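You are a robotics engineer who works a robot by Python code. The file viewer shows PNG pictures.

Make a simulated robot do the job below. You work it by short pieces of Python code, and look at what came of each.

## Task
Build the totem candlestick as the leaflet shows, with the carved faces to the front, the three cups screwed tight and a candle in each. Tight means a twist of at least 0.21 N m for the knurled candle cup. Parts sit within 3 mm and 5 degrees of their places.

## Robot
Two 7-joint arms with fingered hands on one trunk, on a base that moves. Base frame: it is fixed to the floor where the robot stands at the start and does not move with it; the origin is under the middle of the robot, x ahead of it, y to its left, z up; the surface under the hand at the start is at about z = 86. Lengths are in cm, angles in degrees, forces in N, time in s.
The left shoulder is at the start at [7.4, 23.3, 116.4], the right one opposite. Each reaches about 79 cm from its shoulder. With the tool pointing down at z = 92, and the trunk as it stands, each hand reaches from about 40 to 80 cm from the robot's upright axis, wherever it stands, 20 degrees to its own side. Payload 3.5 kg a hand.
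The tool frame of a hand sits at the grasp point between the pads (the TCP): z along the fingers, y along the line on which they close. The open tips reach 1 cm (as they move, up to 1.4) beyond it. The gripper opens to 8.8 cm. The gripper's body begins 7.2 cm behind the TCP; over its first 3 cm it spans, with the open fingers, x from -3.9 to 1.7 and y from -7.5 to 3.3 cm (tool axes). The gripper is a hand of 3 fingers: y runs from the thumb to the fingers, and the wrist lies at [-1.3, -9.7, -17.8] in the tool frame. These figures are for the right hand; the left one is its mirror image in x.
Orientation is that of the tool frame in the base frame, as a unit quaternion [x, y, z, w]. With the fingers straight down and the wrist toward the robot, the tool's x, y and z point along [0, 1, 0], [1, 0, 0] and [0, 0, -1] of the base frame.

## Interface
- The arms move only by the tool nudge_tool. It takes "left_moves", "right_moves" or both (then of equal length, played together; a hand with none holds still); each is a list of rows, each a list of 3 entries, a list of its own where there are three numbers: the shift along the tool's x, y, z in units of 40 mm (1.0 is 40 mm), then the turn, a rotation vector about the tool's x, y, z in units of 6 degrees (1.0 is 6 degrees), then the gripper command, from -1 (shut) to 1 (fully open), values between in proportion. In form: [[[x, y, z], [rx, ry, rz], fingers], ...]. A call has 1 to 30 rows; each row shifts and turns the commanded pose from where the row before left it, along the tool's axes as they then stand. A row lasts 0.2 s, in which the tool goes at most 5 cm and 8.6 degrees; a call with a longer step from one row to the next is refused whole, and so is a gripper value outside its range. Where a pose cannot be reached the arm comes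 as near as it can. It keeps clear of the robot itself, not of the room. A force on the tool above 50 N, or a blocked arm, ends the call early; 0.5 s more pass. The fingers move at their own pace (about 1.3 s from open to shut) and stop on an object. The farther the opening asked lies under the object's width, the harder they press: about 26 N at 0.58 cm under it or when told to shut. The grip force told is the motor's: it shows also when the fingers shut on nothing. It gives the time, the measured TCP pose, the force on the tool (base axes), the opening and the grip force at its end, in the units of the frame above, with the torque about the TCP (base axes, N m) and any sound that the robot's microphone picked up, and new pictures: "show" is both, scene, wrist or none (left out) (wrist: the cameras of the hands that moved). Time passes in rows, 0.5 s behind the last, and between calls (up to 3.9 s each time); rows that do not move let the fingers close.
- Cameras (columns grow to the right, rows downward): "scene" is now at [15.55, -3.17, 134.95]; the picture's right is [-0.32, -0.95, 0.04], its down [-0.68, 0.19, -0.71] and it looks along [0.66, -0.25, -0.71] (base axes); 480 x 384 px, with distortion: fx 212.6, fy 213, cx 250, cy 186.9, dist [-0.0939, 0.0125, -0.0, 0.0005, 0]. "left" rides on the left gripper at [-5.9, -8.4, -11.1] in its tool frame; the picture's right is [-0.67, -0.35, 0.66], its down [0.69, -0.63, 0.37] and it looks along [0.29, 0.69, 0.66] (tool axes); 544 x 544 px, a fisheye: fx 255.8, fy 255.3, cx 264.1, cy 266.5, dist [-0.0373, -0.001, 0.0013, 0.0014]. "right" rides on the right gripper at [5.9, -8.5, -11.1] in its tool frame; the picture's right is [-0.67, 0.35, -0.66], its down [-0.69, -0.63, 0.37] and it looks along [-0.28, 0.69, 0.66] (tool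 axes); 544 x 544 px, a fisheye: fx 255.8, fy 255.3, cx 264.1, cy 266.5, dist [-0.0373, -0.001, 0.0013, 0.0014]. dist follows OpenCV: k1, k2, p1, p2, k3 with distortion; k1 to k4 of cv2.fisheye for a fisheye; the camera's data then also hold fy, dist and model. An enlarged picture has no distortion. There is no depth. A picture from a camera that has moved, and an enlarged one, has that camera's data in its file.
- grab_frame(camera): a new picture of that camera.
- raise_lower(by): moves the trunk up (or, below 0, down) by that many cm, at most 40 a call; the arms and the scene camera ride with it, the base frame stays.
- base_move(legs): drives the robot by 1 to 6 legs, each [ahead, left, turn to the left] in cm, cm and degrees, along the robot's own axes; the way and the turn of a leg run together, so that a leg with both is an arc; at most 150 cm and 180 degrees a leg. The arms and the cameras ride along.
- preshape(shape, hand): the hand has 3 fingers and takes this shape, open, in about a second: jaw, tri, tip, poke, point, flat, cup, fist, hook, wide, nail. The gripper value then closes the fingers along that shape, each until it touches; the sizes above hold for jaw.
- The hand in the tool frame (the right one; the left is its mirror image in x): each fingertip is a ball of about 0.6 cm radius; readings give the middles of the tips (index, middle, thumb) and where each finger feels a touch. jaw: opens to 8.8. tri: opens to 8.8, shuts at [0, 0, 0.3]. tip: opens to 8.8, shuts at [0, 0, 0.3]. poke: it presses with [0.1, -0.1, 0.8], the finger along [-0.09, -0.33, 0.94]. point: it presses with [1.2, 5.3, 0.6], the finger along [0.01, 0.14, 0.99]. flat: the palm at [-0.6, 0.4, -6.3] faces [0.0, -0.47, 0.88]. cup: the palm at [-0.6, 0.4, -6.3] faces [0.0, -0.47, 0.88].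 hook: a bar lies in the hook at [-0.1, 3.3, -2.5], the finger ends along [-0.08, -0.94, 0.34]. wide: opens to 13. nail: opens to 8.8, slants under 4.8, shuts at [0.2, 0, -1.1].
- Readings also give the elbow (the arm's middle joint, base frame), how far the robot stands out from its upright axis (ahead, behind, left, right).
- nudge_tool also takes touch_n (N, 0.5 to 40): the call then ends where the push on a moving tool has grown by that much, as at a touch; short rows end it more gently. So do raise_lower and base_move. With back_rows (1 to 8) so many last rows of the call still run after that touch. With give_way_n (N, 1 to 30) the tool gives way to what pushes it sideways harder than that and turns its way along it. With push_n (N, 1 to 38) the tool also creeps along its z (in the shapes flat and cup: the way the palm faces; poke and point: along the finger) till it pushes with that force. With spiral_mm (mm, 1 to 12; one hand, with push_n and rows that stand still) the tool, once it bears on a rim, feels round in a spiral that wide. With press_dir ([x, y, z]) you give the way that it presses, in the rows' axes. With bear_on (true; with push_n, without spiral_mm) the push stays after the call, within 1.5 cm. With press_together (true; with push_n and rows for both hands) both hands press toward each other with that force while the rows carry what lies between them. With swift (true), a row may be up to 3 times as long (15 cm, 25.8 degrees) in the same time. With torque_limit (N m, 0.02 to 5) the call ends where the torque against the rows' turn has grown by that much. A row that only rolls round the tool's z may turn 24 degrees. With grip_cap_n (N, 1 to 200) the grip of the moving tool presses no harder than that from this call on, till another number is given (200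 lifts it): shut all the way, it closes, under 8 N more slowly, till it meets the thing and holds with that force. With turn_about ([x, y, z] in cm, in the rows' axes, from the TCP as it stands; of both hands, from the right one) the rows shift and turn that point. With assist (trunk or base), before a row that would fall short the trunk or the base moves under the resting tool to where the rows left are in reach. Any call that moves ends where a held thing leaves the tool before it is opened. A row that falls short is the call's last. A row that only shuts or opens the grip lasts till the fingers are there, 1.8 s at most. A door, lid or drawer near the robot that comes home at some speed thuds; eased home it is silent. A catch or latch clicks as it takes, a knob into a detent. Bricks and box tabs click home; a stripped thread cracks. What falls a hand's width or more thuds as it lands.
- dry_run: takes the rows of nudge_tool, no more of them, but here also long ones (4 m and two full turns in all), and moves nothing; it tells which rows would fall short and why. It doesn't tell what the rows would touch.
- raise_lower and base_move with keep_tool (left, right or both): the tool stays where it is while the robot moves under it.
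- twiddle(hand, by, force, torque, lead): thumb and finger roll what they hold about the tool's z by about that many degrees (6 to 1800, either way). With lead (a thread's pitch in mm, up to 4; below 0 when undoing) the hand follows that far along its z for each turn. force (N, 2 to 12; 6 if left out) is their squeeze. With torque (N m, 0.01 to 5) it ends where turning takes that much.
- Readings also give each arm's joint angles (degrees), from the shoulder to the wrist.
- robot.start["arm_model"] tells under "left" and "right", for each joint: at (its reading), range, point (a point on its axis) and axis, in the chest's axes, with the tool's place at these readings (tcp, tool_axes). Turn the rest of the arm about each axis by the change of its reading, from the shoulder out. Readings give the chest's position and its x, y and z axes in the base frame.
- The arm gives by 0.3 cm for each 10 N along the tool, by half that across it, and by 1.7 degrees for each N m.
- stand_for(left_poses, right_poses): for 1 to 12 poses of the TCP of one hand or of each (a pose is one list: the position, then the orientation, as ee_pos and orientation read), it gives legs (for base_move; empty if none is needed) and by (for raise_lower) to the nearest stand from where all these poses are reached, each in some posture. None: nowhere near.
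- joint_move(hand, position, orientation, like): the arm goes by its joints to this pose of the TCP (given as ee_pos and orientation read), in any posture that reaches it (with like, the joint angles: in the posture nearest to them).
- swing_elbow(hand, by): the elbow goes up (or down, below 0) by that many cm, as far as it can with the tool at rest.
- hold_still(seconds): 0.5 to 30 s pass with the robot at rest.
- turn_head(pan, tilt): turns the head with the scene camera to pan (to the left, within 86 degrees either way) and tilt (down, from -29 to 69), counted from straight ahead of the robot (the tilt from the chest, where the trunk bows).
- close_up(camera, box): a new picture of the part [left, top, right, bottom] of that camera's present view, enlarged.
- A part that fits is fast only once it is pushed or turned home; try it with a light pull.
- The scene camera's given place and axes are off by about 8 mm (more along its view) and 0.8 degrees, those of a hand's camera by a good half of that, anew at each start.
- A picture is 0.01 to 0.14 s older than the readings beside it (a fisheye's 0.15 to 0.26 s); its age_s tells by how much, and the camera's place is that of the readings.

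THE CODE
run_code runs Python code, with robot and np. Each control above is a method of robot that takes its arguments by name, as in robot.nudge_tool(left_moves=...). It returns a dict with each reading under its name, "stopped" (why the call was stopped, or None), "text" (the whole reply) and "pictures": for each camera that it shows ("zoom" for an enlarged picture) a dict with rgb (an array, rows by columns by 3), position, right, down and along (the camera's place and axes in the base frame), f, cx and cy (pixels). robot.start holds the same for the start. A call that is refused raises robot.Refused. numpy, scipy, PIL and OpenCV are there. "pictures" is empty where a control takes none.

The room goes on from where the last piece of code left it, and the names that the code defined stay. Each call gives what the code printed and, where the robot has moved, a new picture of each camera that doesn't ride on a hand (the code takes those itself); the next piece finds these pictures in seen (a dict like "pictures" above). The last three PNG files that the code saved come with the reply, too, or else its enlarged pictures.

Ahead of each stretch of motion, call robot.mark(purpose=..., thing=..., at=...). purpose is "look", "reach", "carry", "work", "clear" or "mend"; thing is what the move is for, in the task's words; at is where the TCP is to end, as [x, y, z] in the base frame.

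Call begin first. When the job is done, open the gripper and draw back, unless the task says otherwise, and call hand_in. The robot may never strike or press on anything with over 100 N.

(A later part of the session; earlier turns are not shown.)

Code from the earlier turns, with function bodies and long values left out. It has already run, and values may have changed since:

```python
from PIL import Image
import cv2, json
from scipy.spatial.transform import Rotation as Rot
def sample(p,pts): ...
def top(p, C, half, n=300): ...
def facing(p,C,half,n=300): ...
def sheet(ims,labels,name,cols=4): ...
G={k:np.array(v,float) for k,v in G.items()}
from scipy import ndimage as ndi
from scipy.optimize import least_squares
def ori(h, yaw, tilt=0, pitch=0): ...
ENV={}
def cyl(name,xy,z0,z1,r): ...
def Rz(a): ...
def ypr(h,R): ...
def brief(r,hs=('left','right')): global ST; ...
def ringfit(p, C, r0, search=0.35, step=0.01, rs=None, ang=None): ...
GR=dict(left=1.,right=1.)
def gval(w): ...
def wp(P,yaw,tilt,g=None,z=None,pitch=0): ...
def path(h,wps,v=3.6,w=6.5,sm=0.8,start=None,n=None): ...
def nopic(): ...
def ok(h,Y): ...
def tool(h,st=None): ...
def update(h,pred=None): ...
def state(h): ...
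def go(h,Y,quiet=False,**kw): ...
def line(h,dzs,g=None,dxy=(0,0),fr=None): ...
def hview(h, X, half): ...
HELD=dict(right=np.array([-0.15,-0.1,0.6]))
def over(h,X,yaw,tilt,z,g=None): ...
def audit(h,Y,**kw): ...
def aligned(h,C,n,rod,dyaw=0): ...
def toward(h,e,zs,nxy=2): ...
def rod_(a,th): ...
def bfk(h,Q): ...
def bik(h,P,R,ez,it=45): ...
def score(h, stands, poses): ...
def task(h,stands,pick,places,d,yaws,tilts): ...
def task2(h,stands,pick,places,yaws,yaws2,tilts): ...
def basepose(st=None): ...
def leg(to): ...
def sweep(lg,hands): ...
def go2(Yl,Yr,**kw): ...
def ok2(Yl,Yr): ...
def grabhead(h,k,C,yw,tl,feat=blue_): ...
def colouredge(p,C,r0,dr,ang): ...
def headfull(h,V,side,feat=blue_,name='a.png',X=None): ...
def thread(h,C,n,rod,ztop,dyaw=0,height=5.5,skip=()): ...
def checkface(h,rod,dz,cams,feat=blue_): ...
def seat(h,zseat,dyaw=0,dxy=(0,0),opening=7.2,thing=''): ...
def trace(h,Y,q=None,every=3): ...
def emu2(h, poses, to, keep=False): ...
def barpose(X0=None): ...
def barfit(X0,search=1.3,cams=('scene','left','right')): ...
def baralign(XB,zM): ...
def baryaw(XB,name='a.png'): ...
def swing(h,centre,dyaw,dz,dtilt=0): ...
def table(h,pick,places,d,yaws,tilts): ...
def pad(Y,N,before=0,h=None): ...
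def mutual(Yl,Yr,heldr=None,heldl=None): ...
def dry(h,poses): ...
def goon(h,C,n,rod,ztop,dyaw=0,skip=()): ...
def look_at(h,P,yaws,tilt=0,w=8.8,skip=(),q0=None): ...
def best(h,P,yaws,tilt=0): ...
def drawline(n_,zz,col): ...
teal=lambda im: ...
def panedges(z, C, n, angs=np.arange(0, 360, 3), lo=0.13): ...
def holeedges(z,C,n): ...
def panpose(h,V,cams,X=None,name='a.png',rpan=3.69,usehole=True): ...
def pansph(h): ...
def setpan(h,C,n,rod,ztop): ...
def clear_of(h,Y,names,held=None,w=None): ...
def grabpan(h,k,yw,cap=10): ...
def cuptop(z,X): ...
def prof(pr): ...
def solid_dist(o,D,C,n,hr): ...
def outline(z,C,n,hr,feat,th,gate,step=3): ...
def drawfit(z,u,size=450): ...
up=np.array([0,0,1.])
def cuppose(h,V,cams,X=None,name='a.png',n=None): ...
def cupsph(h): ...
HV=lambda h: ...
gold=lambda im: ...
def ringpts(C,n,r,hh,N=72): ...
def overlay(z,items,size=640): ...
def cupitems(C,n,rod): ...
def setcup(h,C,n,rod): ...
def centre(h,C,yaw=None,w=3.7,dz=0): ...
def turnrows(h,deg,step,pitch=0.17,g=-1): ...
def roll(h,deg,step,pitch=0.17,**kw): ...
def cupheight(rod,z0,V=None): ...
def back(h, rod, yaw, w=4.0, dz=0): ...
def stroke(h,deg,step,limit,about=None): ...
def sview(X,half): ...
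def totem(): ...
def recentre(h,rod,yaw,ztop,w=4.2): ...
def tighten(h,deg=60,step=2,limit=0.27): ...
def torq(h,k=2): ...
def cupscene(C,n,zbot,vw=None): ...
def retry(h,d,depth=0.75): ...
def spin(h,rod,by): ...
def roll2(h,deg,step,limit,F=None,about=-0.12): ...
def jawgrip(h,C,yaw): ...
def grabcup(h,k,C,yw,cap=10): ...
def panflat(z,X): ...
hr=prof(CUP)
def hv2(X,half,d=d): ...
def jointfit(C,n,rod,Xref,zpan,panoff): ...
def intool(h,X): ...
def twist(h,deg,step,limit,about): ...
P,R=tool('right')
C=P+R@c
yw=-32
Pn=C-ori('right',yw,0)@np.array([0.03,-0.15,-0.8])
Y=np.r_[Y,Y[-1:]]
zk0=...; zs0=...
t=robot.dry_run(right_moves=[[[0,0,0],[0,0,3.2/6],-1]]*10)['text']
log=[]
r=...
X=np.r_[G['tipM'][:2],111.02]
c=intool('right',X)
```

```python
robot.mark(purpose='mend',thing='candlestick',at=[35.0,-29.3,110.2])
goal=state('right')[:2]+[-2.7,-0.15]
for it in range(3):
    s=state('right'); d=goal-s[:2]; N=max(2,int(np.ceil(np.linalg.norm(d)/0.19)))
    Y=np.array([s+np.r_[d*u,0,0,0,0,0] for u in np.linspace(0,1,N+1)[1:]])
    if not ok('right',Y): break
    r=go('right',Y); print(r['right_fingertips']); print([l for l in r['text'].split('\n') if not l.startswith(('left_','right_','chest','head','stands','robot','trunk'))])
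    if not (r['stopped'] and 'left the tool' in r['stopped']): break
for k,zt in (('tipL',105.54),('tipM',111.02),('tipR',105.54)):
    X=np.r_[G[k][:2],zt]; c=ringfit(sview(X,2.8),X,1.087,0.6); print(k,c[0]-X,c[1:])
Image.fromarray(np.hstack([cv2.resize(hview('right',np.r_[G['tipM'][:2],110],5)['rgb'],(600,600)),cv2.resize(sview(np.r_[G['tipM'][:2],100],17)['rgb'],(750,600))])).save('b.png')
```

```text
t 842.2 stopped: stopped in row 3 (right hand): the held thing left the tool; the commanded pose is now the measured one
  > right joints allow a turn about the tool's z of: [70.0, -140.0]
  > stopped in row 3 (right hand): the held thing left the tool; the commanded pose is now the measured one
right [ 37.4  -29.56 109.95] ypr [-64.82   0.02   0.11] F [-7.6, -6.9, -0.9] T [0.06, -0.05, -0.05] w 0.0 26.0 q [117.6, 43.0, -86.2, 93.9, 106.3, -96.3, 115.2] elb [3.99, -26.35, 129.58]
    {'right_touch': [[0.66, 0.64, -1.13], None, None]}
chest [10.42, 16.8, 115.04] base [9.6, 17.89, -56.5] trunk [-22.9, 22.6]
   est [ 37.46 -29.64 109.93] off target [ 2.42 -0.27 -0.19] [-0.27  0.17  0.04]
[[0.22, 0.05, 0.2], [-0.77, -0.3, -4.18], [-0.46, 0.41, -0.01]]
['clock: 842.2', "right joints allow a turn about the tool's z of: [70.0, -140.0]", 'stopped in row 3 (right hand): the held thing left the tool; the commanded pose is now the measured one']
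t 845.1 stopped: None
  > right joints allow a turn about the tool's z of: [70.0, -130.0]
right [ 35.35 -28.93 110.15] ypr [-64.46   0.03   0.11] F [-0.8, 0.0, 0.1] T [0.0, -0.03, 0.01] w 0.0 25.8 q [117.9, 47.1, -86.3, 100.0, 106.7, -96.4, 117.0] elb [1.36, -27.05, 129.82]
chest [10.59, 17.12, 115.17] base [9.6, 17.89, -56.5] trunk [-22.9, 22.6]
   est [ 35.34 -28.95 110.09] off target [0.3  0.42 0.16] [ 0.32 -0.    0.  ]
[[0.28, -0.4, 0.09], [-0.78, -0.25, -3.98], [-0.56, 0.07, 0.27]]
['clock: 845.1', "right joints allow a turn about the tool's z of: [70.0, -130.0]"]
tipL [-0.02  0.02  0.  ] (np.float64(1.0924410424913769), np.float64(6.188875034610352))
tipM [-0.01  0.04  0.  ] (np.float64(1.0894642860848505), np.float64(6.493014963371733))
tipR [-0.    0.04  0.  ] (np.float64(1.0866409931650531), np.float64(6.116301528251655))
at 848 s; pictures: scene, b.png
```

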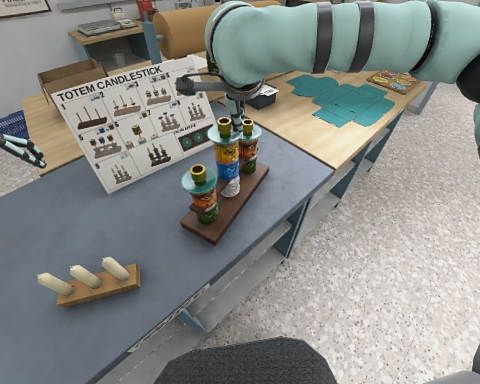

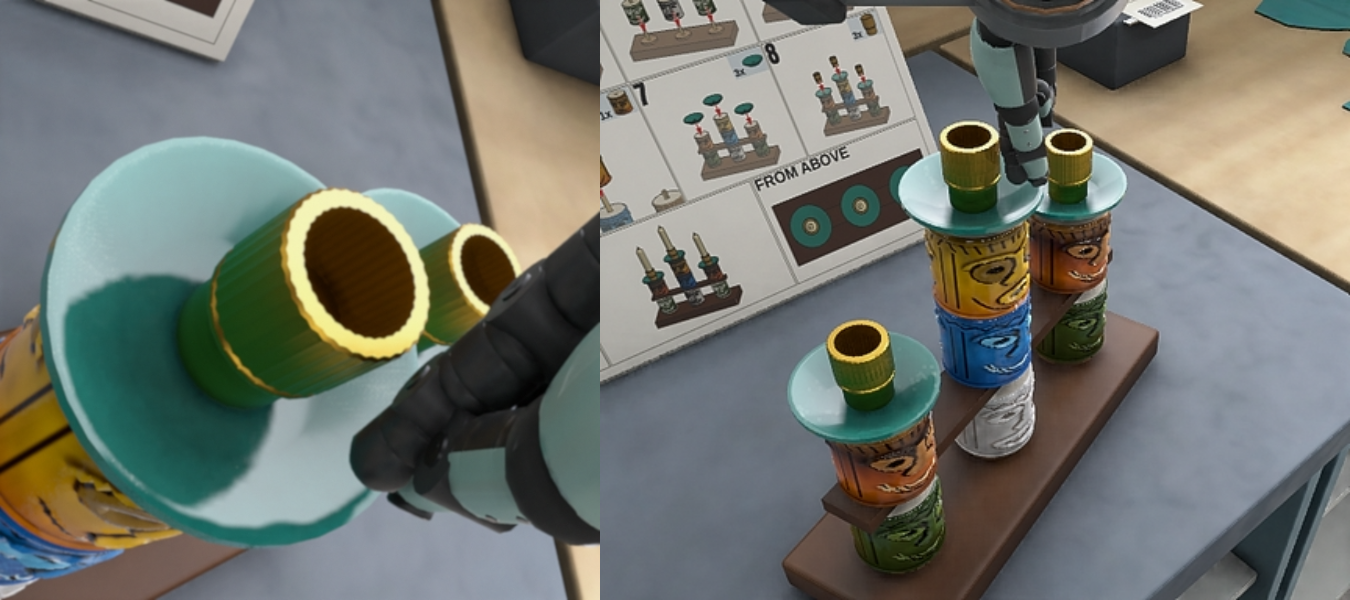

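```python
def knurl(z,X,angs=np.arange(0,360,0.5)):
    C=ringfit(z,X,1.39,0.6)[0]; a=np.radians(angs); out={}
    for nm,rr in (('outer',np.linspace(1.33,1.45,7)),('inner',np.linspace(1.03,1.13,6))):
        pts=C+np.stack([np.cos(a)[:,None]*rr,np.sin(a)[:,None]*rr,0*a[:,None]*rr],-1); g=np.log(sample(z,pts).astype(float)[...,0].mean(1)+10); g=g-ndi.gaussian_filter1d(g,16,mode='wrap'); g=np.clip(g,-0.15,0.15)
        F=[(abs(np.mean(g*np.exp(-1j*k*a))),k,np.angle(np.mean(g*np.exp(-1j*k*a)))) for k in range(18,50)]; m=max(F); out[nm]=(m[1],round(m[0],4),round(float(np.degrees(-m[2]/m[1])%(360/m[1])),2))
    return C,out
X=np.r_[G['tipM'][:2],111.0]
zk2=hview('right',X,1.9); zs2=sview(X,1.9)
for nm,z,x in (('hand before',zk0,np.array([38.24,-28.89,110.92])),('hand now',zk2,X),('scene before',zs0,X),('scene now',zs2,X)): print(nm,knurl(z,x))
sheet([top(zk0,[38.24,-28.89,110.92],1.8,450),top(zk2,X,1.8,450),top(zs0,X,1.8,450),top(zs2,X,1.8,450)],['hand before','hand now','scene before','scene now'],'a.png',2)
```

```text
hand before (array([ 38.25, -28.91, 110.92]), {'outer': (35, np.float64(0.014), 2.2), 'inner': (36, np.float64(0.0285), 4.08)})
hand now (array([ 38.2 , -28.88, 111.  ]), {'outer': (36, np.float64(0.0283), 8.71), 'inner': (36, np.float64(0.0542), 3.86)})
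scene before (array([ 38.24, -28.71, 111.  ]), {'outer': (35, np.float64(0.0187), 1.51), 'inner': (36, np.float64(0.0251), 4.14)})
scene now (array([ 38.24, -28.71, 111.  ]), {'outer': (36, np.float64(0.0277), 8.81), 'inner': (36, np.float64(0.0426), 3.92)})
at 850 s; pictures: a.png
```

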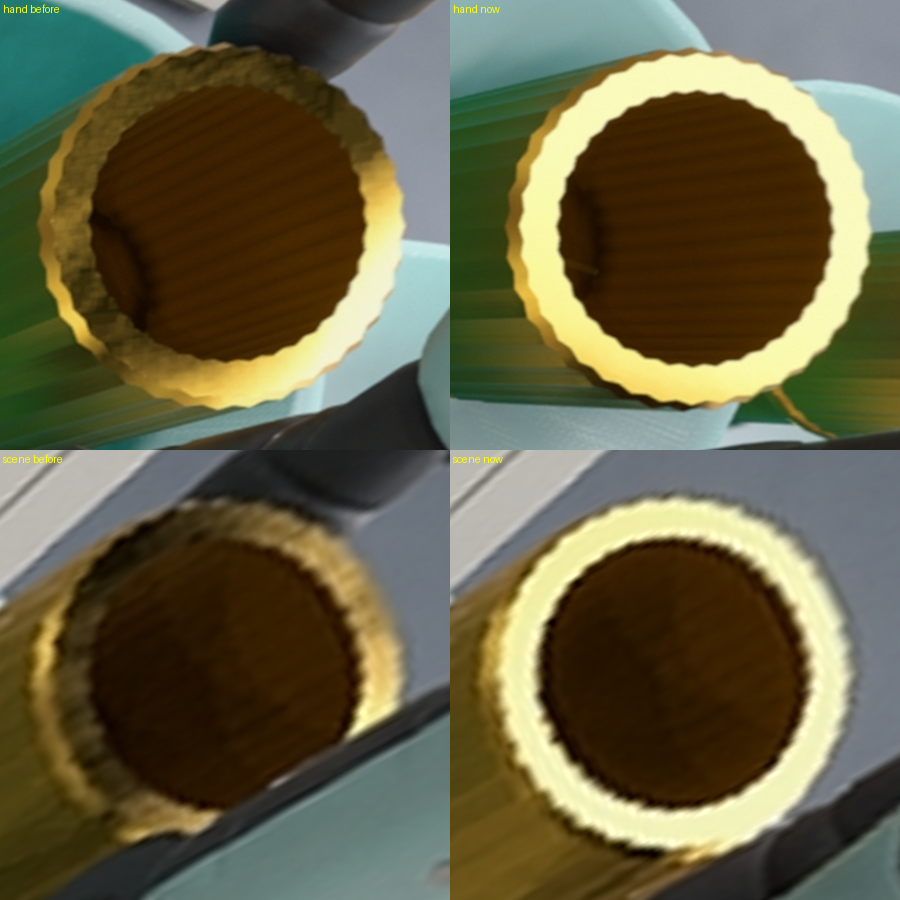

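```python
import os,glob
fs=sorted(glob.glob('*_zoom.png'),key=lambda f:int(f.split('_')[0])); print(os.getcwd(),len(fs),fs[-3:])
if fs:
    im=Image.open(fs[-1]); print(im.size,im.info)
print(list(zs2.keys()))
nopic()
```

```text
/workdir/runs/start0 0 []
['position', 'right', 'down', 'along', 'f', 'cx', 'cy', 'age_s', 'rgb', 'cam', 'raw']
at 850 s; pictures: none.png
```

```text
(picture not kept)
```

```python
ims=[]
for k in ('can1','can2','can3'):
    z=sview(G[k]-[0,0,4.5],7); ims.append(facing(z,G[k]-[0,0,4.5],7,520)[0])
sheet(ims,['can1','can2','can3'],'a.png',3)
z=robot.close_up(camera='scene',box=[105,150,165,198])['pictures']['zoom']
z2=robot.close_up(camera='scene',box=[135,128,185,168])['pictures']['zoom']
Image.fromarray(np.hstack([cv2.resize(z['rgb'],(700,560)),cv2.resize(z2['rgb'],(700,560))])).save('b.png')
```

```text
at 854 s; pictures: a.png, b.png
```

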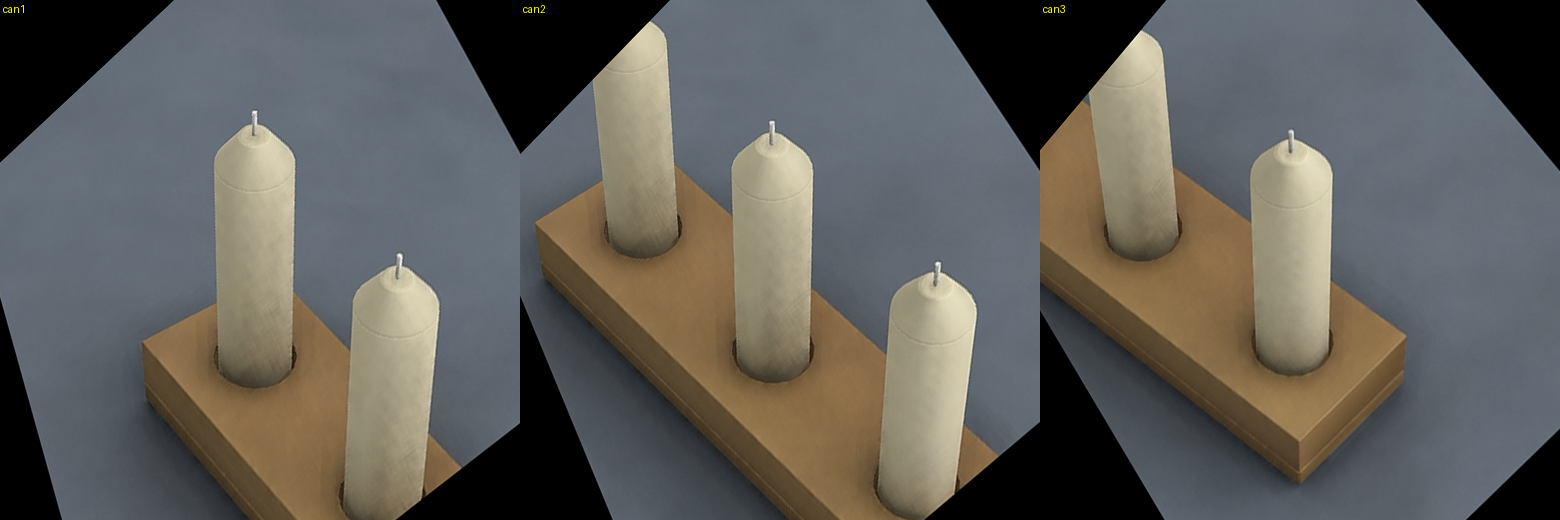

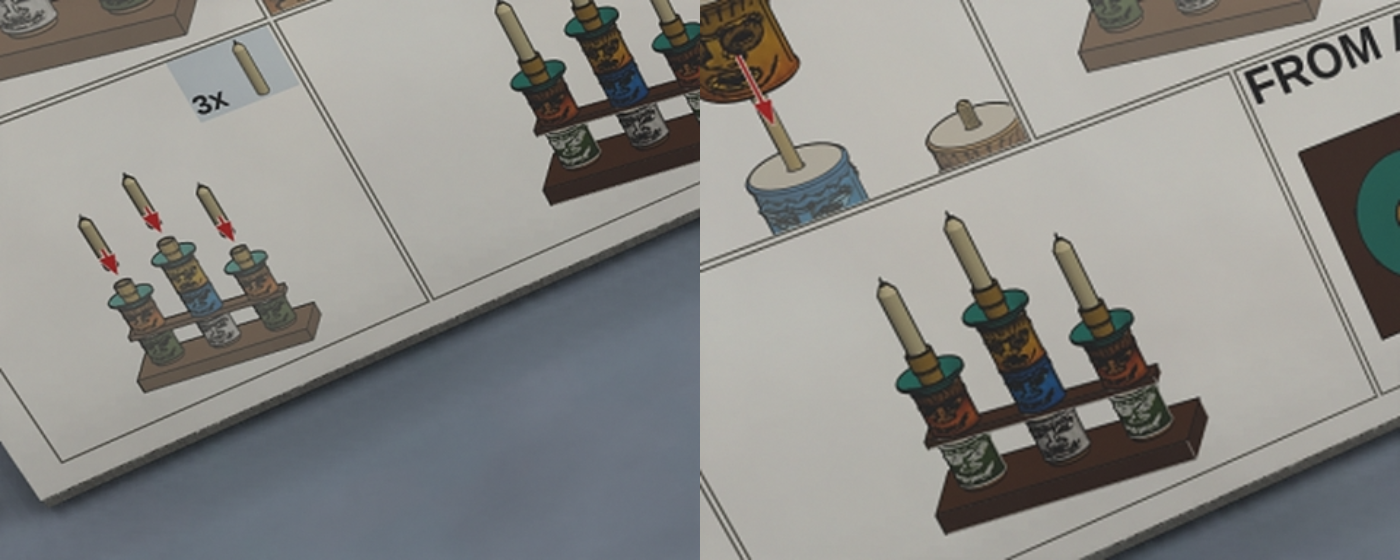

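```python
def sides(z,P0,ax,hs,r0,dr=0.3,show=None):
    # left and right silhouette of an upright round thing: returns for each height the centre offset (to the picture's right) and the radius
    out=[]
    for hh in hs:
        C=P0+hh*ax; d=C-z['position']; u=np.cross(d,ax); u/=np.linalg.norm(u); e=[]
        for sg in (-1,1):
            t=np.linspace(r0-dr,r0+dr,121); pts=C+sg*t[None,:,None]*u+np.linspace(-0.12,0.12,7)[:,None,None]*ax
            im=sample(z,pts).astype(float).mean(0); g=np.linalg.norm(ndi.gaussian_filter1d(im,3,axis=0,order=1),axis=1); i=np.clip(g[4:-4].argmax()+4,1,119)
            w=np.clip(g[max(i-8,0):i+9]-0.5*g[i],0,None); e.append(((t[max(i-8,0):i+9]*w).sum()/w.sum(),g[i]))
            if show is not None: show.append(C+sg*e[-1][0]*u)
        out.append((hh,(e[1][0]-e[0][0])/2,(e[1][0]+e[0][0])/2,min(e[0][1],e[1][1])))
    return np.array(out),u
for k in ('can1','can2','can3'):
    z=sview(G[k]-[0,0,4.5],6); o,u=sides(z,np.r_[G[k][:2],86],up,np.arange(4,9.6,1.0),1.05); print(k,u.round(2)); print(o.round(3).T)
    X=np.r_[G[k][:2],88.6]
z=robot.close_up(camera='scene',box=[118,148,134,162])['pictures']['zoom']
zl=robot.grab_frame(camera='left')['pictures']['left']; zr=hview('right',np.r_[G['tipM'][:2],110.3],2.2)
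Image.fromarray(np.hstack([cv2.resize(z['rgb'],(600,480)),cv2.resize(zl['rgb'],(480,480)),cv2.resize(zr['rgb'],(480,480))])).save('a.png')
```

```text
can1 [ 0.15 -0.99  0.  ]
[[ 4.    5.    6.    7.    8.    9.  ]
 [-0.14 -0.14 -0.14 -0.14 -0.14 -0.14]
 [ 1.04  1.05  1.04  1.04  1.04  1.04]
 [ 5.66  3.68  7.28  8.3   8.18  8.32]]
can2 [ 0.05 -1.    0.  ]
[[ 4.    5.    6.    7.    8.    9.  ]
 [-0.19 -0.19 -0.19 -0.19 -0.19 -0.19]
 [ 1.04  1.04  1.04  1.04  1.04  1.04]
 [ 8.07  8.25  8.3   6.04  7.9  13.47]]
can3 [-0.09 -1.    0.  ]
[[ 4.    5.    6.    7.    8.    9.  ]
 [-0.22 -0.22 -0.22 -0.22 -0.22 -0.22]
 [ 1.05  1.05  1.05  1.05  1.05  1.05]
 [ 7.48  7.66  6.48  7.96  7.58 12.37]]
at 857 s; pictures: a.png
```

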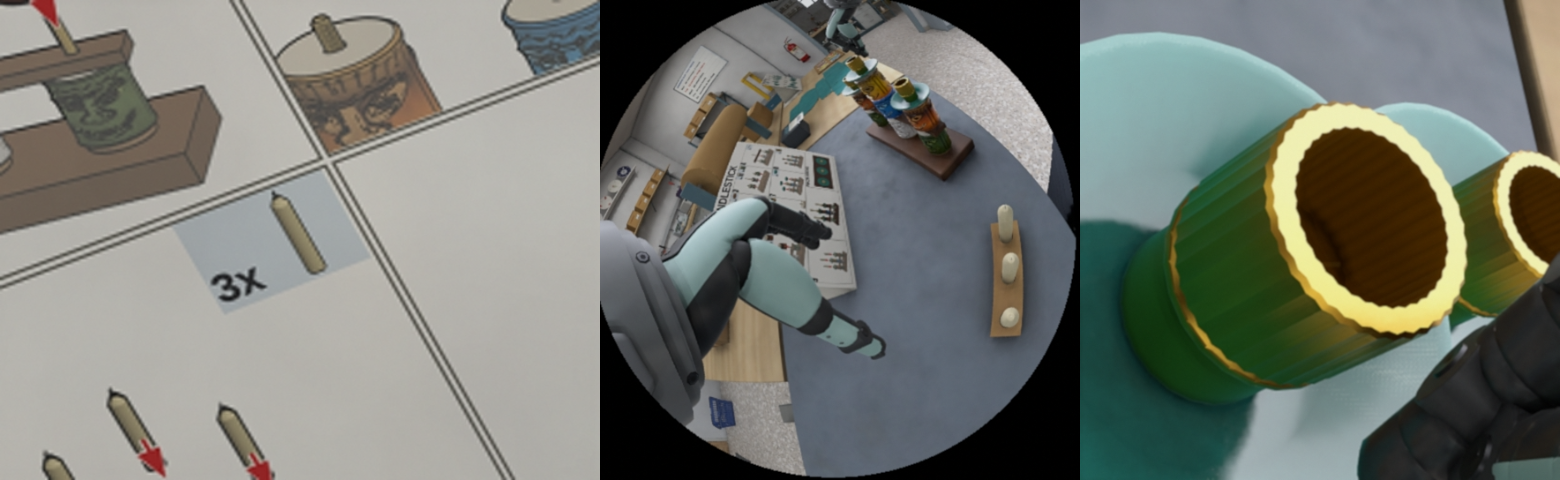

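```python
update('left')
for k in ('can1','can2','can3'):
    C=np.r_[G[k][:2],86.]; A=[];B=[]
    zs_=sview(G[k]-[0,0,4.5],6); o,u=sides(zs_,C,up,np.arange(6,9.6,1.0),1.05); 
    try:
        zl=hview('left',G[k]-[0,0,2],4); c=ringfit(zl,np.r_[G[k][:2],96.0],1.045,0.5); print(k,'scene lateral',o[:,1].mean().round(2),u.round(2),'left ring',c)
        xy=c[0][:2]; xy=xy+u[:2]*(o[:,1].mean()-(xy-C[:2])@u[:2]); print('   ->',xy); G[k][:2]=xy; cyl(k,xy,86,98.2,1.1)
    except Exception as ex: print(k,ex)
b=basepose(); yaws=list(range(-120,31,15))
for h in ('left','right'):
  for tl in (0,30):
    print(h,tl,yaws)
    for k,P in (('can1',[*G['can1'][:2],93]),('can2',[*G['can2'][:2],93]),('can3',[*G['can3'][:2],93]),('can3up',[*G['can3'][:2],105]),('R',[37.4,-38.7,112.5]),('L',[39,-18.75,112.5]),('M',[38.2,-28.7,118])):
        print('   ',k.ljust(7),[int(x) for x in score(h,[b],[[*P,y,tl] for y in yaws])[0]])
nopic()
```

```text
can1 scene lateral -0.14 [ 0.15 -0.99  0.  ] left ring (array([56.05, 10.37, 96.  ]), np.float64(1.0645622086315978), np.float64(2.9975212733495082))
   -> [56.02 10.57]
can2 scene lateral -0.19 [ 0.05 -1.    0.  ] left ring (array([51.62,  6.23, 96.  ]), np.float64(1.056544010621195), np.float64(2.959703680976569))
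   -> [51.61  6.46]
can3 scene lateral -0.22 [-0.09 -1.    0.  ] left ring (array([47.21,  2.07, 96.  ]), np.float64(1.0554346215956891), np.float64(3.039759048453861))
   -> [47.23  2.37]
left 0 [-120, -105, -90, -75, -60, -45, -30, -15, 0, 15, 30]
    can1    [16, 11, 6, 1, -25, -52, -65, -63, -44, -70, -114]
    can2    [10, 4, -1, -38, -68, -86, -86, -69, -66, -97, -115]
    can3    [5, 0, -35, -67, -87, -88, -73, -57, -88, -100, -82]
    can3up  [7, 2, -16, -40, -52, -54, -53, -31, -14, -36, -40]
    R       [9, 16, 14, 14, 11, 9, -4, -21, -41, -61, -119]
    L       [30, 29, 30, 17, 13, 10, 3, 1, 2, 0, -63]
    M       [16, 18, 16, 15, 12, 9, 7, 9, 4, -7, -79]
left 30 [-120, -105, -90, -75, -60, -45, -30, -15, 0, 15, 30]
    can1    [8, 15, 18, 19, 11, 4, -24, -80, -119, -137, -160]
    can2    [14, 16, 17, 11, 4, -26, -86, -135, -146, -158, -218]
    can3    [16, 16, 12, 5, -17, -77, -130, -148, -146, -210, -256]
    can3up  [8, 17, 11, 4, -23, -74, -115, -130, -106, -133, -155]
    R       [-40, -11, 23, 30, 30, 30, 30, 24, 15, 4, -62]
    L       [24, 29, 29, 28, 22, 19, 1, -51, -48, -39, -40]
    M       [14, 32, 30, 30, 30, 30, 16, -18, -27, -4, -42]
right 0 [-120, -105, -90, -75, -60, -45, -30, -15, 0, 15, 30]
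    can1    [-294, -272, -263, -219, -156, -96, -35, 2, 5, 7, 7]
    can2    [-278, -120, -120, -66, -5, 5, 9, 13, 17, 19, 19]
    can3    [-71, -24, -5, 2, 11, 16, 20, 24, 28, 29, 29]
    can3up  [-206, -21, 1, 0, 8, 13, 16, 19, 23, 25, 26]
    R       [9, 8, 11, 16, 28, 30, 30, 30, 32, 25, 10]
    L       [0, 2, 2, 9, 11, 15, 22, 29, 29, 30, 30]
    M       [2, 6, 10, 8, 11, 14, 16, 17, 18, 16, 14]
right 30 [-120, -105, -90, -75, -60, -45, -30, -15, 0, 15, 30]
    can1    [-225, -183, -181, -66, 3, 9, 13, 15, 14, 10, -34]
    can2    [-137, -88, -136, -6, 9, 20, 24, 27, 27, 23, 17]
    can3    [-79, -80, -132, -12, 7, 21, 29, 29, 29, 29, 27]
    can3up  [-75, -48, -51, -66, 6, 28, 29, 29, 29, 29, 27]
    R       [-28, 17, 29, 29, 29, 30, 30, 27, -12, -52, -76]
    L       [-21, -39, -42, 9, 29, 29, 29, 29, 29, 28, 18]
    M       [-18, -29, 8, 24, 30, 30, 30, 31, 18, 10, -11]
at 861 s; pictures: none.png
```

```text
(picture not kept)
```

```python
s=state('right'); yw=-20; xy=G['can3'][:2]+(Rz(yw)@np.array([0.15,0.15,0]))[:2]
Y=path('right',[wp(s[:2]+[-1,0.2],s[3],0,z=112),wp([32.5,-18],-48,0,z=111),wp([39,-5],-30,0,z=105),wp(xy+[-1,-1],yw,0,z=102),wp(xy,yw,0,z=100.6)],v=[1.8,3.4,3.8,3.2,2]); Y=np.r_[Y,Y[-1:]]
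audit('right',Y,dry=False); m=clear_of('right',Y,('panL','cupL','can2','can1','rack','left arm'))
robot.mark(purpose='reach',thing='candle',at=[float(xy[0]),float(xy[1]),93.3])
def cantop(h,X):
    z=hview(h,X-[0,0,3],5); o,u=sides(z,np.r_[X[:2],86],up,np.arange(6,9.6,0.5),1.045,0.5); zs_=sview(X-[0,0,4.5],6)
    print('hand lateral',o[:,1].round(2),o[:,2].round(3),u.round(2))
    # range from the apparent radius
    d=X[:2]-z['position'][:2]; xy=z['position'][:2]+(d+u[:2]*np.median(o[:,1]))*1.045/np.median(o[:,2]); print('by size',xy)
    c=ringfit(z,np.r_[xy,97.3],0.36,0.6); print('top ring',c)
    sheet([overlay(z,[(ringpts(np.r_[xy,96.0],up,1.045,hh),(255,0,0)) for hh in (0,7.4)]+[(ringpts(np.r_[xy,97.3],up,0.36,0,24),(0,0,255))],640)],[''],'a.png'); return xy
if m>2 and ok('right',Y):
    r=go('right',Y)
    r=robot.preshape(shape='jaw',hand='right'); GR['right']=1; brief(r,['right']); update('right')
    xy=cantop('right',G['can3']); print(xy-G['can3'][:2])
```

```text
right 17 rows; end q [116.   7. -80.  95.  89. -84. 109.] e 0.0 elbow [ 19. -17. 124.] [(0.2, 'fing', 'cupM', 0), (1.2, 'fing', 'panM', 0), (1.5, 'fing', 'can3', 15), (2.2, 'fing', 'rodM', 0), (2.6, 'fing', 'stackM', 0), (3.9, 'fing', 'can2', 15)]
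{'panL': (5.3, 'fing', 7), 'cupL': (5.1, 'fing', 6), 'left arm': (11.5, 'fing', 14), 'can2': (3.9, 'fing', 15), 'rack': (11.2, 'fing', 15), 'can1': (9.6, 'fing', 15)}
t 865.0 stopped: None
  > right joints allow a turn about the tool's z of: [10.0, -120.0]
right [ 47.33   2.5  100.27] ypr [-20.2    0.13   0.19] F [0.3, 0.2, -0.1] T [-0.04, -0.03, 0.02] w 0.0 26.0 q [117.2, 6.6, -80.9, 96.3, 89.6, -83.7, 110.2] elb [18.75, -16.28, 124.22]
chest [10.77, 17.08, 115.06] base [9.6, 17.9, -56.5] trunk [-22.9, 22.6]
   est [ 47.34   2.5  100.39] off target [-0.08  0.05 -0.21] [-0.16  0.08  0.12]
t 866.2 stopped: None
right [ 47.34   2.47 100.28] ypr [-20.2    0.16   0.03] F [-0.2, 0.1, -0.2] T [0.01, -0.01, 0.0] w 8.13 0.1 q [117.2, 6.7, -80.9, 96.3, 89.6, -83.7, 110.2] elb [19.01, -16.63, 124.11]
chest [10.77, 17.08, 115.06] base [9.6, 17.9, -56.5] trunk [-22.9, 22.6]
hand lateral [-0.15 -0.15 -0.15 -0.15 -0.15 -0.15 -0.15 -0.15] [1.05 1.05 1.04 1.05 1.05 1.05 1.05 1.05] [-0.83 -0.55  0.  ]
by size [47.35  2.46]
top ring (array([47.4 ,  2.38, 97.3 ]), np.float64(0.39921501899765643), np.float64(2.722191966514181))
[0.12 0.09]
at 866 s; pictures: scene, a.png
```

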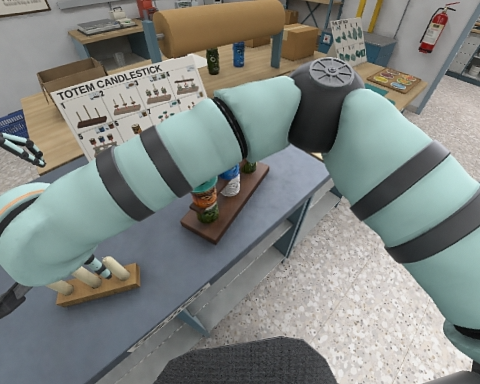

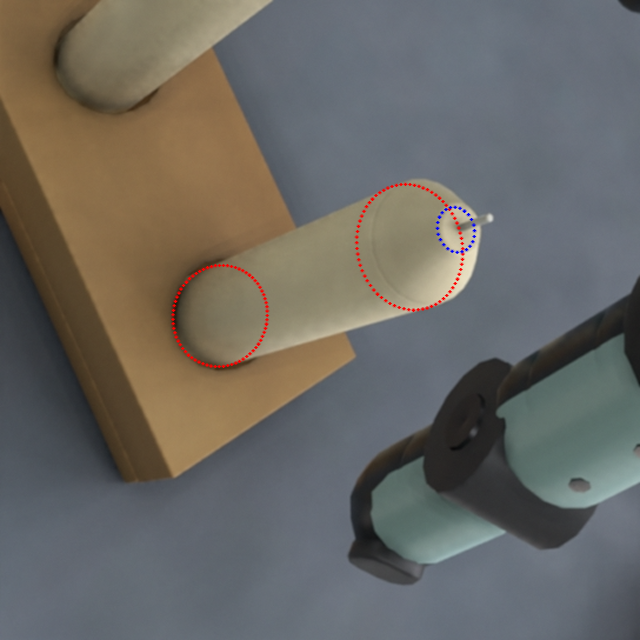

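```python
def grabcandle(h,k,xy,yw,cap=10,z=93.3):
    P=np.r_[xy,z]-ori(h,yw,0)@np.array([-0.15,-0.15,0]); s=state(h)
    Y=path(h,[wp(P,yw,0,gval(6),z=s[2]-1.6),wp(P,yw,0,gval(4.6),z=96.2),wp(P,yw,0,gval(4.6))],v=[1.4,1.8,2.0],sm=0.7)
    if clear_of(h,Y,[x for x in ('can1','can2','can3','rack','left arm') if x!=k])<1.0 or not ok(h,Y): return False
    r=go(h,Y)
    if r['stopped']: return False
    r=go(h,line(h,[0]*5,g=-1),grip_cap_n=cap); print(r[h+'_fingertips'])
    good=r[h+'_gripper_force']>cap*0.7 and r[h+'_gripper_width']>1.2
    P,R=tool(h); HELD[h]=R.T@(np.r_[xy,86.6]-P); print('foot in tool',HELD[h])
    sheet([cv2.resize(hview(h,np.r_[xy,93],6)['rgb'],(600,600))],[''],'a.png')
    if good: ENV.pop(k)
    return good
print(grabcandle('right','can3',np.array([47.37,2.42]),yw))
```

```text
{'can2': (2.4, 'fing', 4), 'can1': (7.9, 'fing', 3), 'rack': (4.0, 'fing', 5), 'left arm': (11.5, 'fing', 0)}
t 868.1 stopped: None
  > right joints allow a turn about the tool's z of: [10.0, -120.0]
right [47.74  2.66 93.34] ypr [-19.95  -0.16  -0.03] F [0.1, -0.4, 0.7] T [-0.01, -0.04, 0.01] w 4.77 0.1 q [110.5, 1.9, -87.1, 93.6, 79.7, -80.1, 111.9] elb [20.01, -16.16, 119.54]
chest [10.77, 17.08, 115.06] base [9.6, 17.9, -56.5] trunk [-22.9, 22.6]
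   est [47.7   2.52 93.37] off target [0.14 0.01 0.07] [ 0.03 -0.1   0.  ]
t 870.2 stopped: None
  > right joints allow a turn about the tool's z of: [10.0, -120.0]
right [47.74  2.66 93.31] ypr [-19.95  -0.19   0.13] F [-0.9, 0.9, -0.8] T [0.0, 0.0, 0.01] w 1.15 7.1 q [110.5, 1.9, -87.1, 93.6, 79.6, -80.1, 111.8] elb [20.01, -16.16, 119.54]
    {'right_mean force': [0.0, -0.03, 0.09], 'right_touch': [[0.2, 0.58, 0.38], [-0.77, 0.96, 0.37], [-0.18, -1.03, 0.34]]}
chest [10.77, 17.08, 115.06] base [9.6, 17.9, -56.5] trunk [-22.9, 22.6]
   est [47.75  2.52 93.38] off target [0.05 0.   0.01] [ 0.02 -0.04  0.06]
[[0.59, 0.96, 0.35], [-0.99, 1.24, 0.39], [0.08, -1.45, 0.22]]
foot in tool [-0.21 -0.32  6.78]
False
at 870 s; pictures: scene, a.png
```

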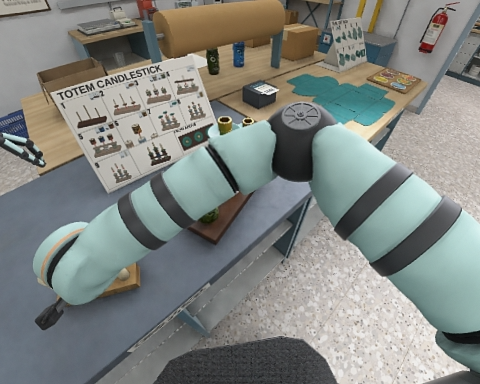

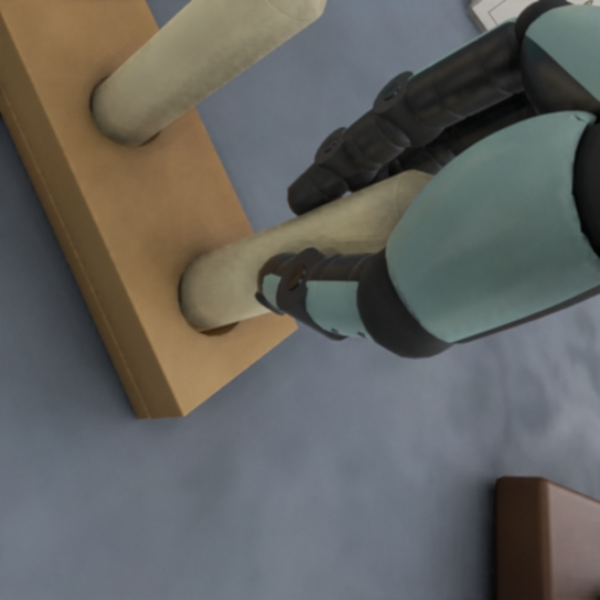

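```python
r=robot.hold_still(seconds=0.5); brief(r,['right']); print(r['right_fingertips']); update('right')
def candlefit(zs,F,n,hs,show=True,prior=0.02):
    # axis from the side silhouettes; F is the foot's centre, hs the heights above it that each picture shows
    F=np.array(F,float); n=np.array(n,float)
    for dr in (0.5,0.25,0.15):
        obs=[]
        for z,hh in zip(zs,hs):
            pts=[]; o,u=sides(z,F,n,hh,1.045,dr,pts); D=np.array(pts)-z['position']; obs.append((z,D/np.linalg.norm(D,axis=1,keepdims=True),np.array(pts)))
        def f(x):
            n=np.array([x[2],x[3],1.]); n/=np.linalg.norm(n); out=[]
            for z,D,_ in obs:
                w=np.cross(D,n); w/=np.linalg.norm(w,axis=1,keepdims=True); out.append(np.abs(w@(np.r_[x[:2],F[2]]-z['position']))-1.045)
            return np.r_[np.concatenate(out),prior*x[2:]]
        s=least_squares(f,np.r_[F[:2],n[:2]/n[2]],loss='cauchy',f_scale=0.012,x_scale=[1,1,.15,.15]); F[:2]=s.x[:2]; n=np.r_[s.x[2:],1]; n/=np.linalg.norm(n)
    print('foot',F,'tilt',np.degrees(np.arctan(s.x[2:])),'res',np.median(np.abs(s.fun)).round(4),'inliers',int((np.abs(s.fun)<0.025).sum()),'of',len(s.fun))
    if show: sheet([overlay(z,[(p_,(255,0,0)),(ringpts(F,n,1.045,0),(0,0,255)),(ringpts(F,n,1.045,-9.9),(0,0,255))],600) for z,_,p_ in obs],['']*len(obs),'a.png')
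    return F,n
P,R=tool('right'); z=hview('right',np.r_[P[:2],92],5.5)
F,n=candlefit([z],[47.37,2.42,86.6],up,[np.arange(2.3,9.5,0.3)]); print('at the pads',R.T@(F+n*(P[2]-0.3-86.6)-P))
```

```text
t 870.8 stopped: None
right [47.74  2.67 93.31] ypr [-19.95  -0.19   0.13] F [0.2, 0.5, 0.0] T [-0.01, 0.02, 0.02] w 1.18 7.2 q [110.5, 1.9, -87.1, 93.6, 79.6, -80.1, 111.8] elb [20.01, -16.16, 119.54]
    {'right_mean force': [-0.39, -0.21, 0.05], 'right_touch': [[0.22, 0.6, 0.29], [-0.85, 0.92, 0.38], [-0.09, -0.99, 0.33]]}
chest [10.78, 17.08, 115.06] base [9.6, 17.9, -56.5] trunk [-22.9, 22.6]
[[0.59, 0.96, 0.35], [-0.87, 1.28, 0.34], [0.08, -1.45, 0.22]]
foot [47.4   2.37 86.6 ] tilt [ 1.32 -1.45] res 0.0069 inliers 32 of 50
at the pads [-0.39 -0.1   0.31]
at 871 s; pictures: scene, a.png
```

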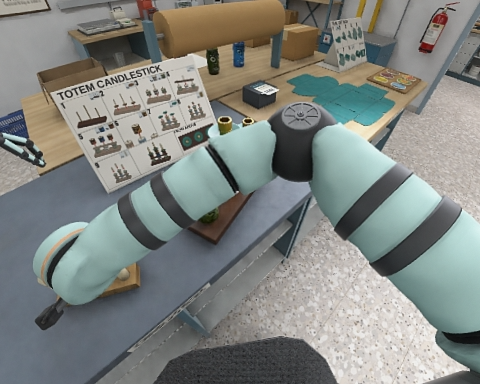

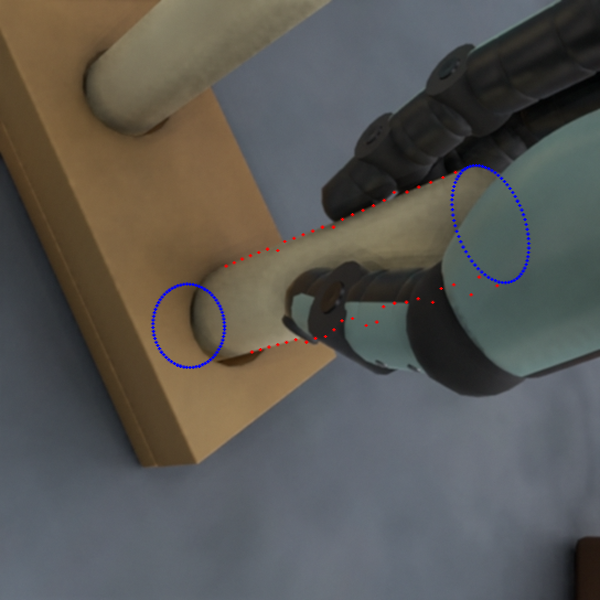

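```python
robot.mark(purpose='mend',thing='candle',at=[47.5,2.35,93.3])
s=state('right'); o=s.copy(); o[6]=gval(3.6); e=o.copy(); e[:2]=(np.array([47.37,2.42,0])-ori('right',yw,0)@np.array([0.0,-0.18,0]))[:2]
Y=np.array([o,(o+e)/2,e,e])
if ok('right',Y):
    r=go('right',Y); P,R=tool('right')
    F,n=candlefit([hview('right',np.r_[P[:2],92],5.5)],[47.37,2.42,86.6],up,[np.arange(2.3,9.5,0.3)],prior=1); c=R.T@(F+n*(P[2]-0.3-86.6)-P); print('at the pads',c)
    if -0.12<c[0]<0.15:
        r=go('right',line('right',[0]*5,g=-1),grip_cap_n=8); print(r['right_fingertips']); P,R=tool('right')
        F,n=candlefit([hview('right',np.r_[P[:2],92],5.5)],F,up,[np.arange(2.3,9.5,0.3)]); c=R.T@(F+n*(P[2]-0.3-86.6)-P); print('at the pads',c)
```

```text
t 872.8 stopped: None
  > right joints allow a turn about the tool's z of: [10.0, -120.0]
right [47.51  2.23 93.46] ypr [-19.95  -0.16  -0.03] F [0.3, 0.6, -1.0] T [-0.02, -0.01, -0.01] w 3.66 0.1 q [110.5, 2.7, -87.2, 94.7, 79.5, -80.2, 112.1] elb [19.88, -16.6, 119.96]
chest [10.77, 17.07, 115.06] base [9.6, 17.9, -56.5] trunk [-22.9, 22.6]
   est [47.53  2.27 93.43] off target [-0.01 -0.09  0.05] [ 0.04 -0.   -0.04]
foot [47.25  2.32 86.6 ] tilt [-0.03  0.03] res 0.0025 inliers 40 of 50
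at the pads [-0.04 -0.28  0.3 ]
t 875.0 stopped: None
  > right joints allow a turn about the tool's z of: [10.0, -120.0]
right [47.53  2.23 93.45] ypr [-19.95  -0.19   0.13] F [-0.2, 0.0, 0.4] T [-0.03, 0.02, -0.03] w 1.45 6.0 q [110.5, 2.7, -87.2, 94.6, 79.6, -80.2, 112.1] elb [19.88, -16.6, 119.96]
    {'right_mean force': [-0.08, 0.0, 0.19], 'right_touch': [[0.39, 0.86, 0.26], [-0.67, 0.6, 0.34], [0.12, -1.25, 0.21]]}
chest [10.78, 17.08, 115.06] base [9.6, 17.9, -56.5] trunk [-22.9, 22.6]
   est [47.54  2.24 93.45] off target [ 0.01 -0.03  0.01] [-0.   -0.01  0.05]
[[0.46, 1.09, 0.3], [-0.98, 0.96, 0.19], [0.01, -1.72, 0.22]]
foot [46.95  2.69 86.6 ] tilt [ 8.39 -7.65] res 0.0041 inliers 35 of 50
at the pads [-0.26  0.48  0.43]
at 875 s; pictures: scene, a.png
```

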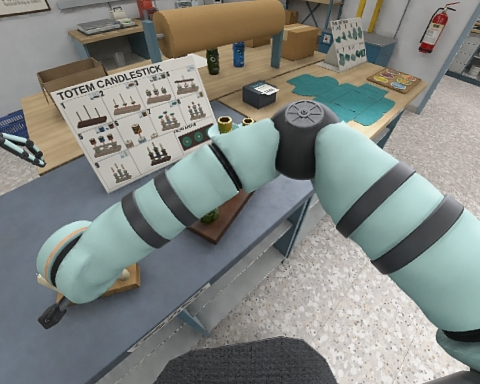

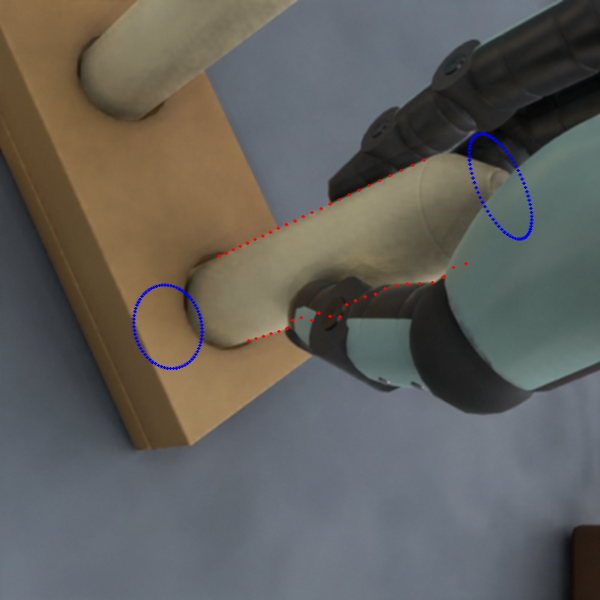

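```python
P,R=tool('right'); F,n=candlefit([hview('right',np.r_[P[:2],92],5.5)],[47.27,2.32,86.6],up,[np.arange(2.3,5.2,0.2)],prior=1); HELD['right']=R.T@(F-P); print('foot in tool',HELD['right'])
ENV.pop('can3')
def cansph(h): c=HELD[h]; return np.array([[*(c-[0,0,d]),1.08] for d in (0.9,2.5,4,5.5)])
s=state('right'); yw=14; e=over('right',G['tipR'],yw,0,z=105.54+1.0+HELD['right'][2])
Y=path('right',[wp(s[:2],s[3],0,z=97),wp(s[:2]+[-0.8,-0.8],s[3],0,z=100),wp([34,-9],-10,0,z=111),wp([30,-25],3,0,z=115.5),wp([33,-36],11,0,z=115.8),wp(e[:2],yw,0,z=115),e],v=[1.3,2.4,3.6,3.6,3.2,2.4,1.4]); Y=np.r_[Y,Y[-1:]]
audit('right',Y,held=cansph('right'),w=2.4,dry=False); m=clear_of('right',Y,('panL','cupL','panM','cupM','stackM','stackL','can2','can1','left arm'),held=cansph('right'),w=2.4)
robot.mark(purpose='carry',thing='candle',at=[float(e[0]),float(e[1]),110.3])
if m>2 and ok('right',Y):
    r=go('right',Y); print(r['right_fingertips']); P,R=tool('right'); F=P+R@HELD['right']
    Image.fromarray(np.hstack([cv2.resize(hview('right',F+[0,0,0.5],3.5)['rgb'],(600,600)),cv2.resize(sview(F+[0,0,1.5],5)['rgb'],(750,600))])).save('a.png')
```

```text
foot [47.29  2.31 86.6 ] tilt [1.47 0.2 ] res 0.0028 inliers 26 of 32
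foot in tool [ 0.01 -0.25  6.85]
right 25 rows; end q [100.  38. -56.  50. 135. -96.  -8.] e 0.0 elbow [  5. -28. 122.] [(-1.8, 'held', 'rack', 0), (0.8, 'held', 'cupR', 23), (2.7, 'fing', 'can2', 0), (2.8, 'held', 'panM', 17), (3.0, 'body', 'can2', 0), (3.5, 'held', 'panR', 23)]
{'can2': (2.7, 'fing', 0), 'can1': (8.1, 'fing', 0), 'panL': (4.6, 'held', 12), 'cupL': (5.3, 'held', 12), 'stackL': (6.2, 'held', 12), 'left arm': (12.3, 'body', 4), 'panM': (2.8, 'held', 17), 'cupM': (4.8, 'held', 17), 'stackM': (4.2, 'held', 17)}
t 880.1 stopped: None
  > right joints allow a turn about the tool's z of: [140.0, -20.0]
right [ 37.46 -38.52 113.58] ypr [14.06  0.07 -0.09] F [-0.1, -0.4, -0.4] T [-0.01, -0.03, -0.01] w 1.33 7.8 q [100.0, 38.9, -53.7, 51.9, 133.9, -96.8, -5.4] elb [4.86, -28.82, 121.52]
    {'right_touch': [[0.27, 0.8, 0.38], [-0.57, 0.61, 0.26], [0.16, -1.21, 0.21]]}
chest [10.66, 16.94, 114.83] base [9.6, 17.9, -56.5] trunk [-22.9, 22.6]
   est [ 37.52 -38.57 113.48] off target [-0.15  0.06  0.09] [ 0.04  0.02 -0.05]
[[0.45, 1.11, 0.38], [-0.96, 0.87, 0.26], [0.08, -1.74, 0.25]]
at 880 s; pictures: scene, a.png
```

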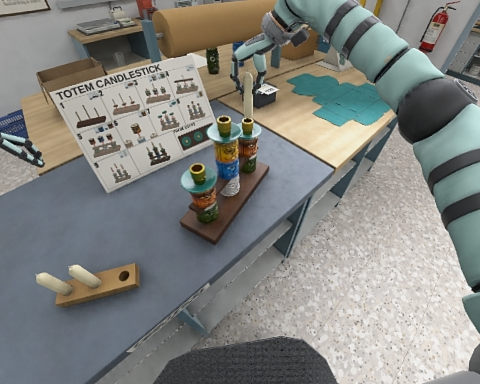

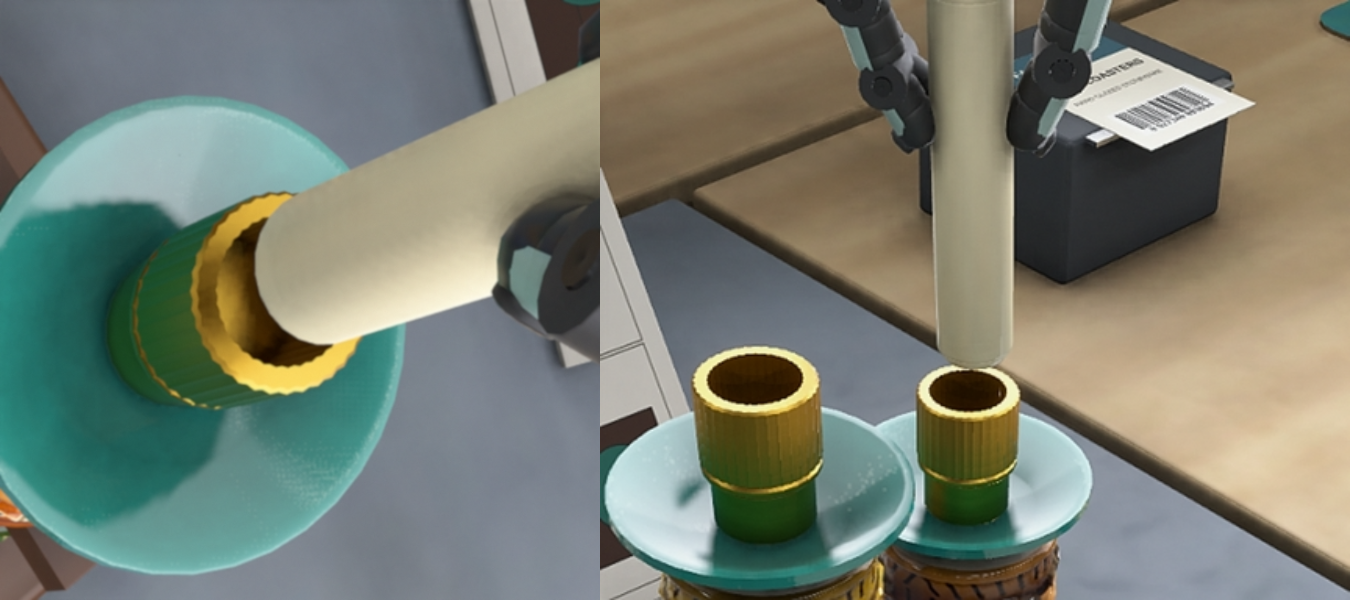

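```python
CT_={'tipL':105.54,'tipM':111.0,'tipR':105.54}
for k in CT_:
    X=np.r_[G[k][:2],CT_[k]]; c=ringfit(sview(X,2.2),X,1.087,0.3); print(k,c[0]-X,c[1:])
    if c[2]>5: G[k][:2]=c[0][:2]
def cupref(z,X):
    Cc=np.array(X,float)
    for gate in (0.35,0.2,0.1):
        D,u=outline(z,Cc,up,hr,gold,0.12,gate); s_=least_squares(lambda x:np.r_[solid_dist(z['position'],D,x,up,hr),0.2*(x-X)],Cc,loss='cauchy',f_scale=0.02); Cc=s_.x
    o,u=sides(z,Cc-[0,0,3.71],up,np.arange(1.9,3.3,0.2),1.4,0.2); lat=float(np.median(o[:,1])); print('   cup seen at',Cc-X,len(D),'side check',round(lat,3),np.median(o[:,2]).round(3))
    return Cc,u,lat
def measure(rod,F,n,lo=0.6):
    X=np.r_[G[rod][:2],CT_[rod]]; zh=hview('right',X+[0,0,1.5],4.5); zs_=sview(F+[0,0,3.0],6.5)
    Cc,u,lat=cupref(zh,X); zh['position']=zh['position']+X-Cc-u*lat*0.7
    o,u2=sides(zs_,X-[0,0,3.71],up,np.arange(1.9,3.3,0.2),1.4,0.25); l2=float(np.median(o[:,1])); print('   scene cup side check',round(l2,3))
    if abs(l2)<0.08: zs_['position']=zs_['position']-u2*l2
    F,n=candlefit([zh,zs_],F,n,[np.arange(lo,4.2,0.2),np.arange(lo,9.2,0.3)])
    print('foot off',F[:2]-X[:2],'above rim',round(F[2]-X[2],2)); return F,n,zs_
P,R=tool('right'); F,n,zs_=measure('tipR',P+R@HELD['right'],up)
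Image.fromarray(facing(sview(F,2.0),F,2.0,600)[0]).save('b.png')
```

```text
tipL [-0.01  0.02  0.  ] (np.float64(1.093520684884507), np.float64(6.22402077551027))
tipM [ 0.01 -0.01  0.  ] (np.float64(1.0901082549494765), np.float64(6.426097383164625))
tipR [-0.02  0.03  0.  ] (np.float64(1.086512355494061), np.float64(6.039482128357083))
   cup seen at [ 0.04 -0.14 -0.1 ] 120 side check -0.036 1.433
   scene cup side check -0.007
foot [ 37.1  -38.4  106.63] tilt [ 1.84 -0.06] res 0.0052 inliers 84 of 96
foot off [-0.32  0.25] above rim 1.09
at 880 s; pictures: a.png, b.png
```

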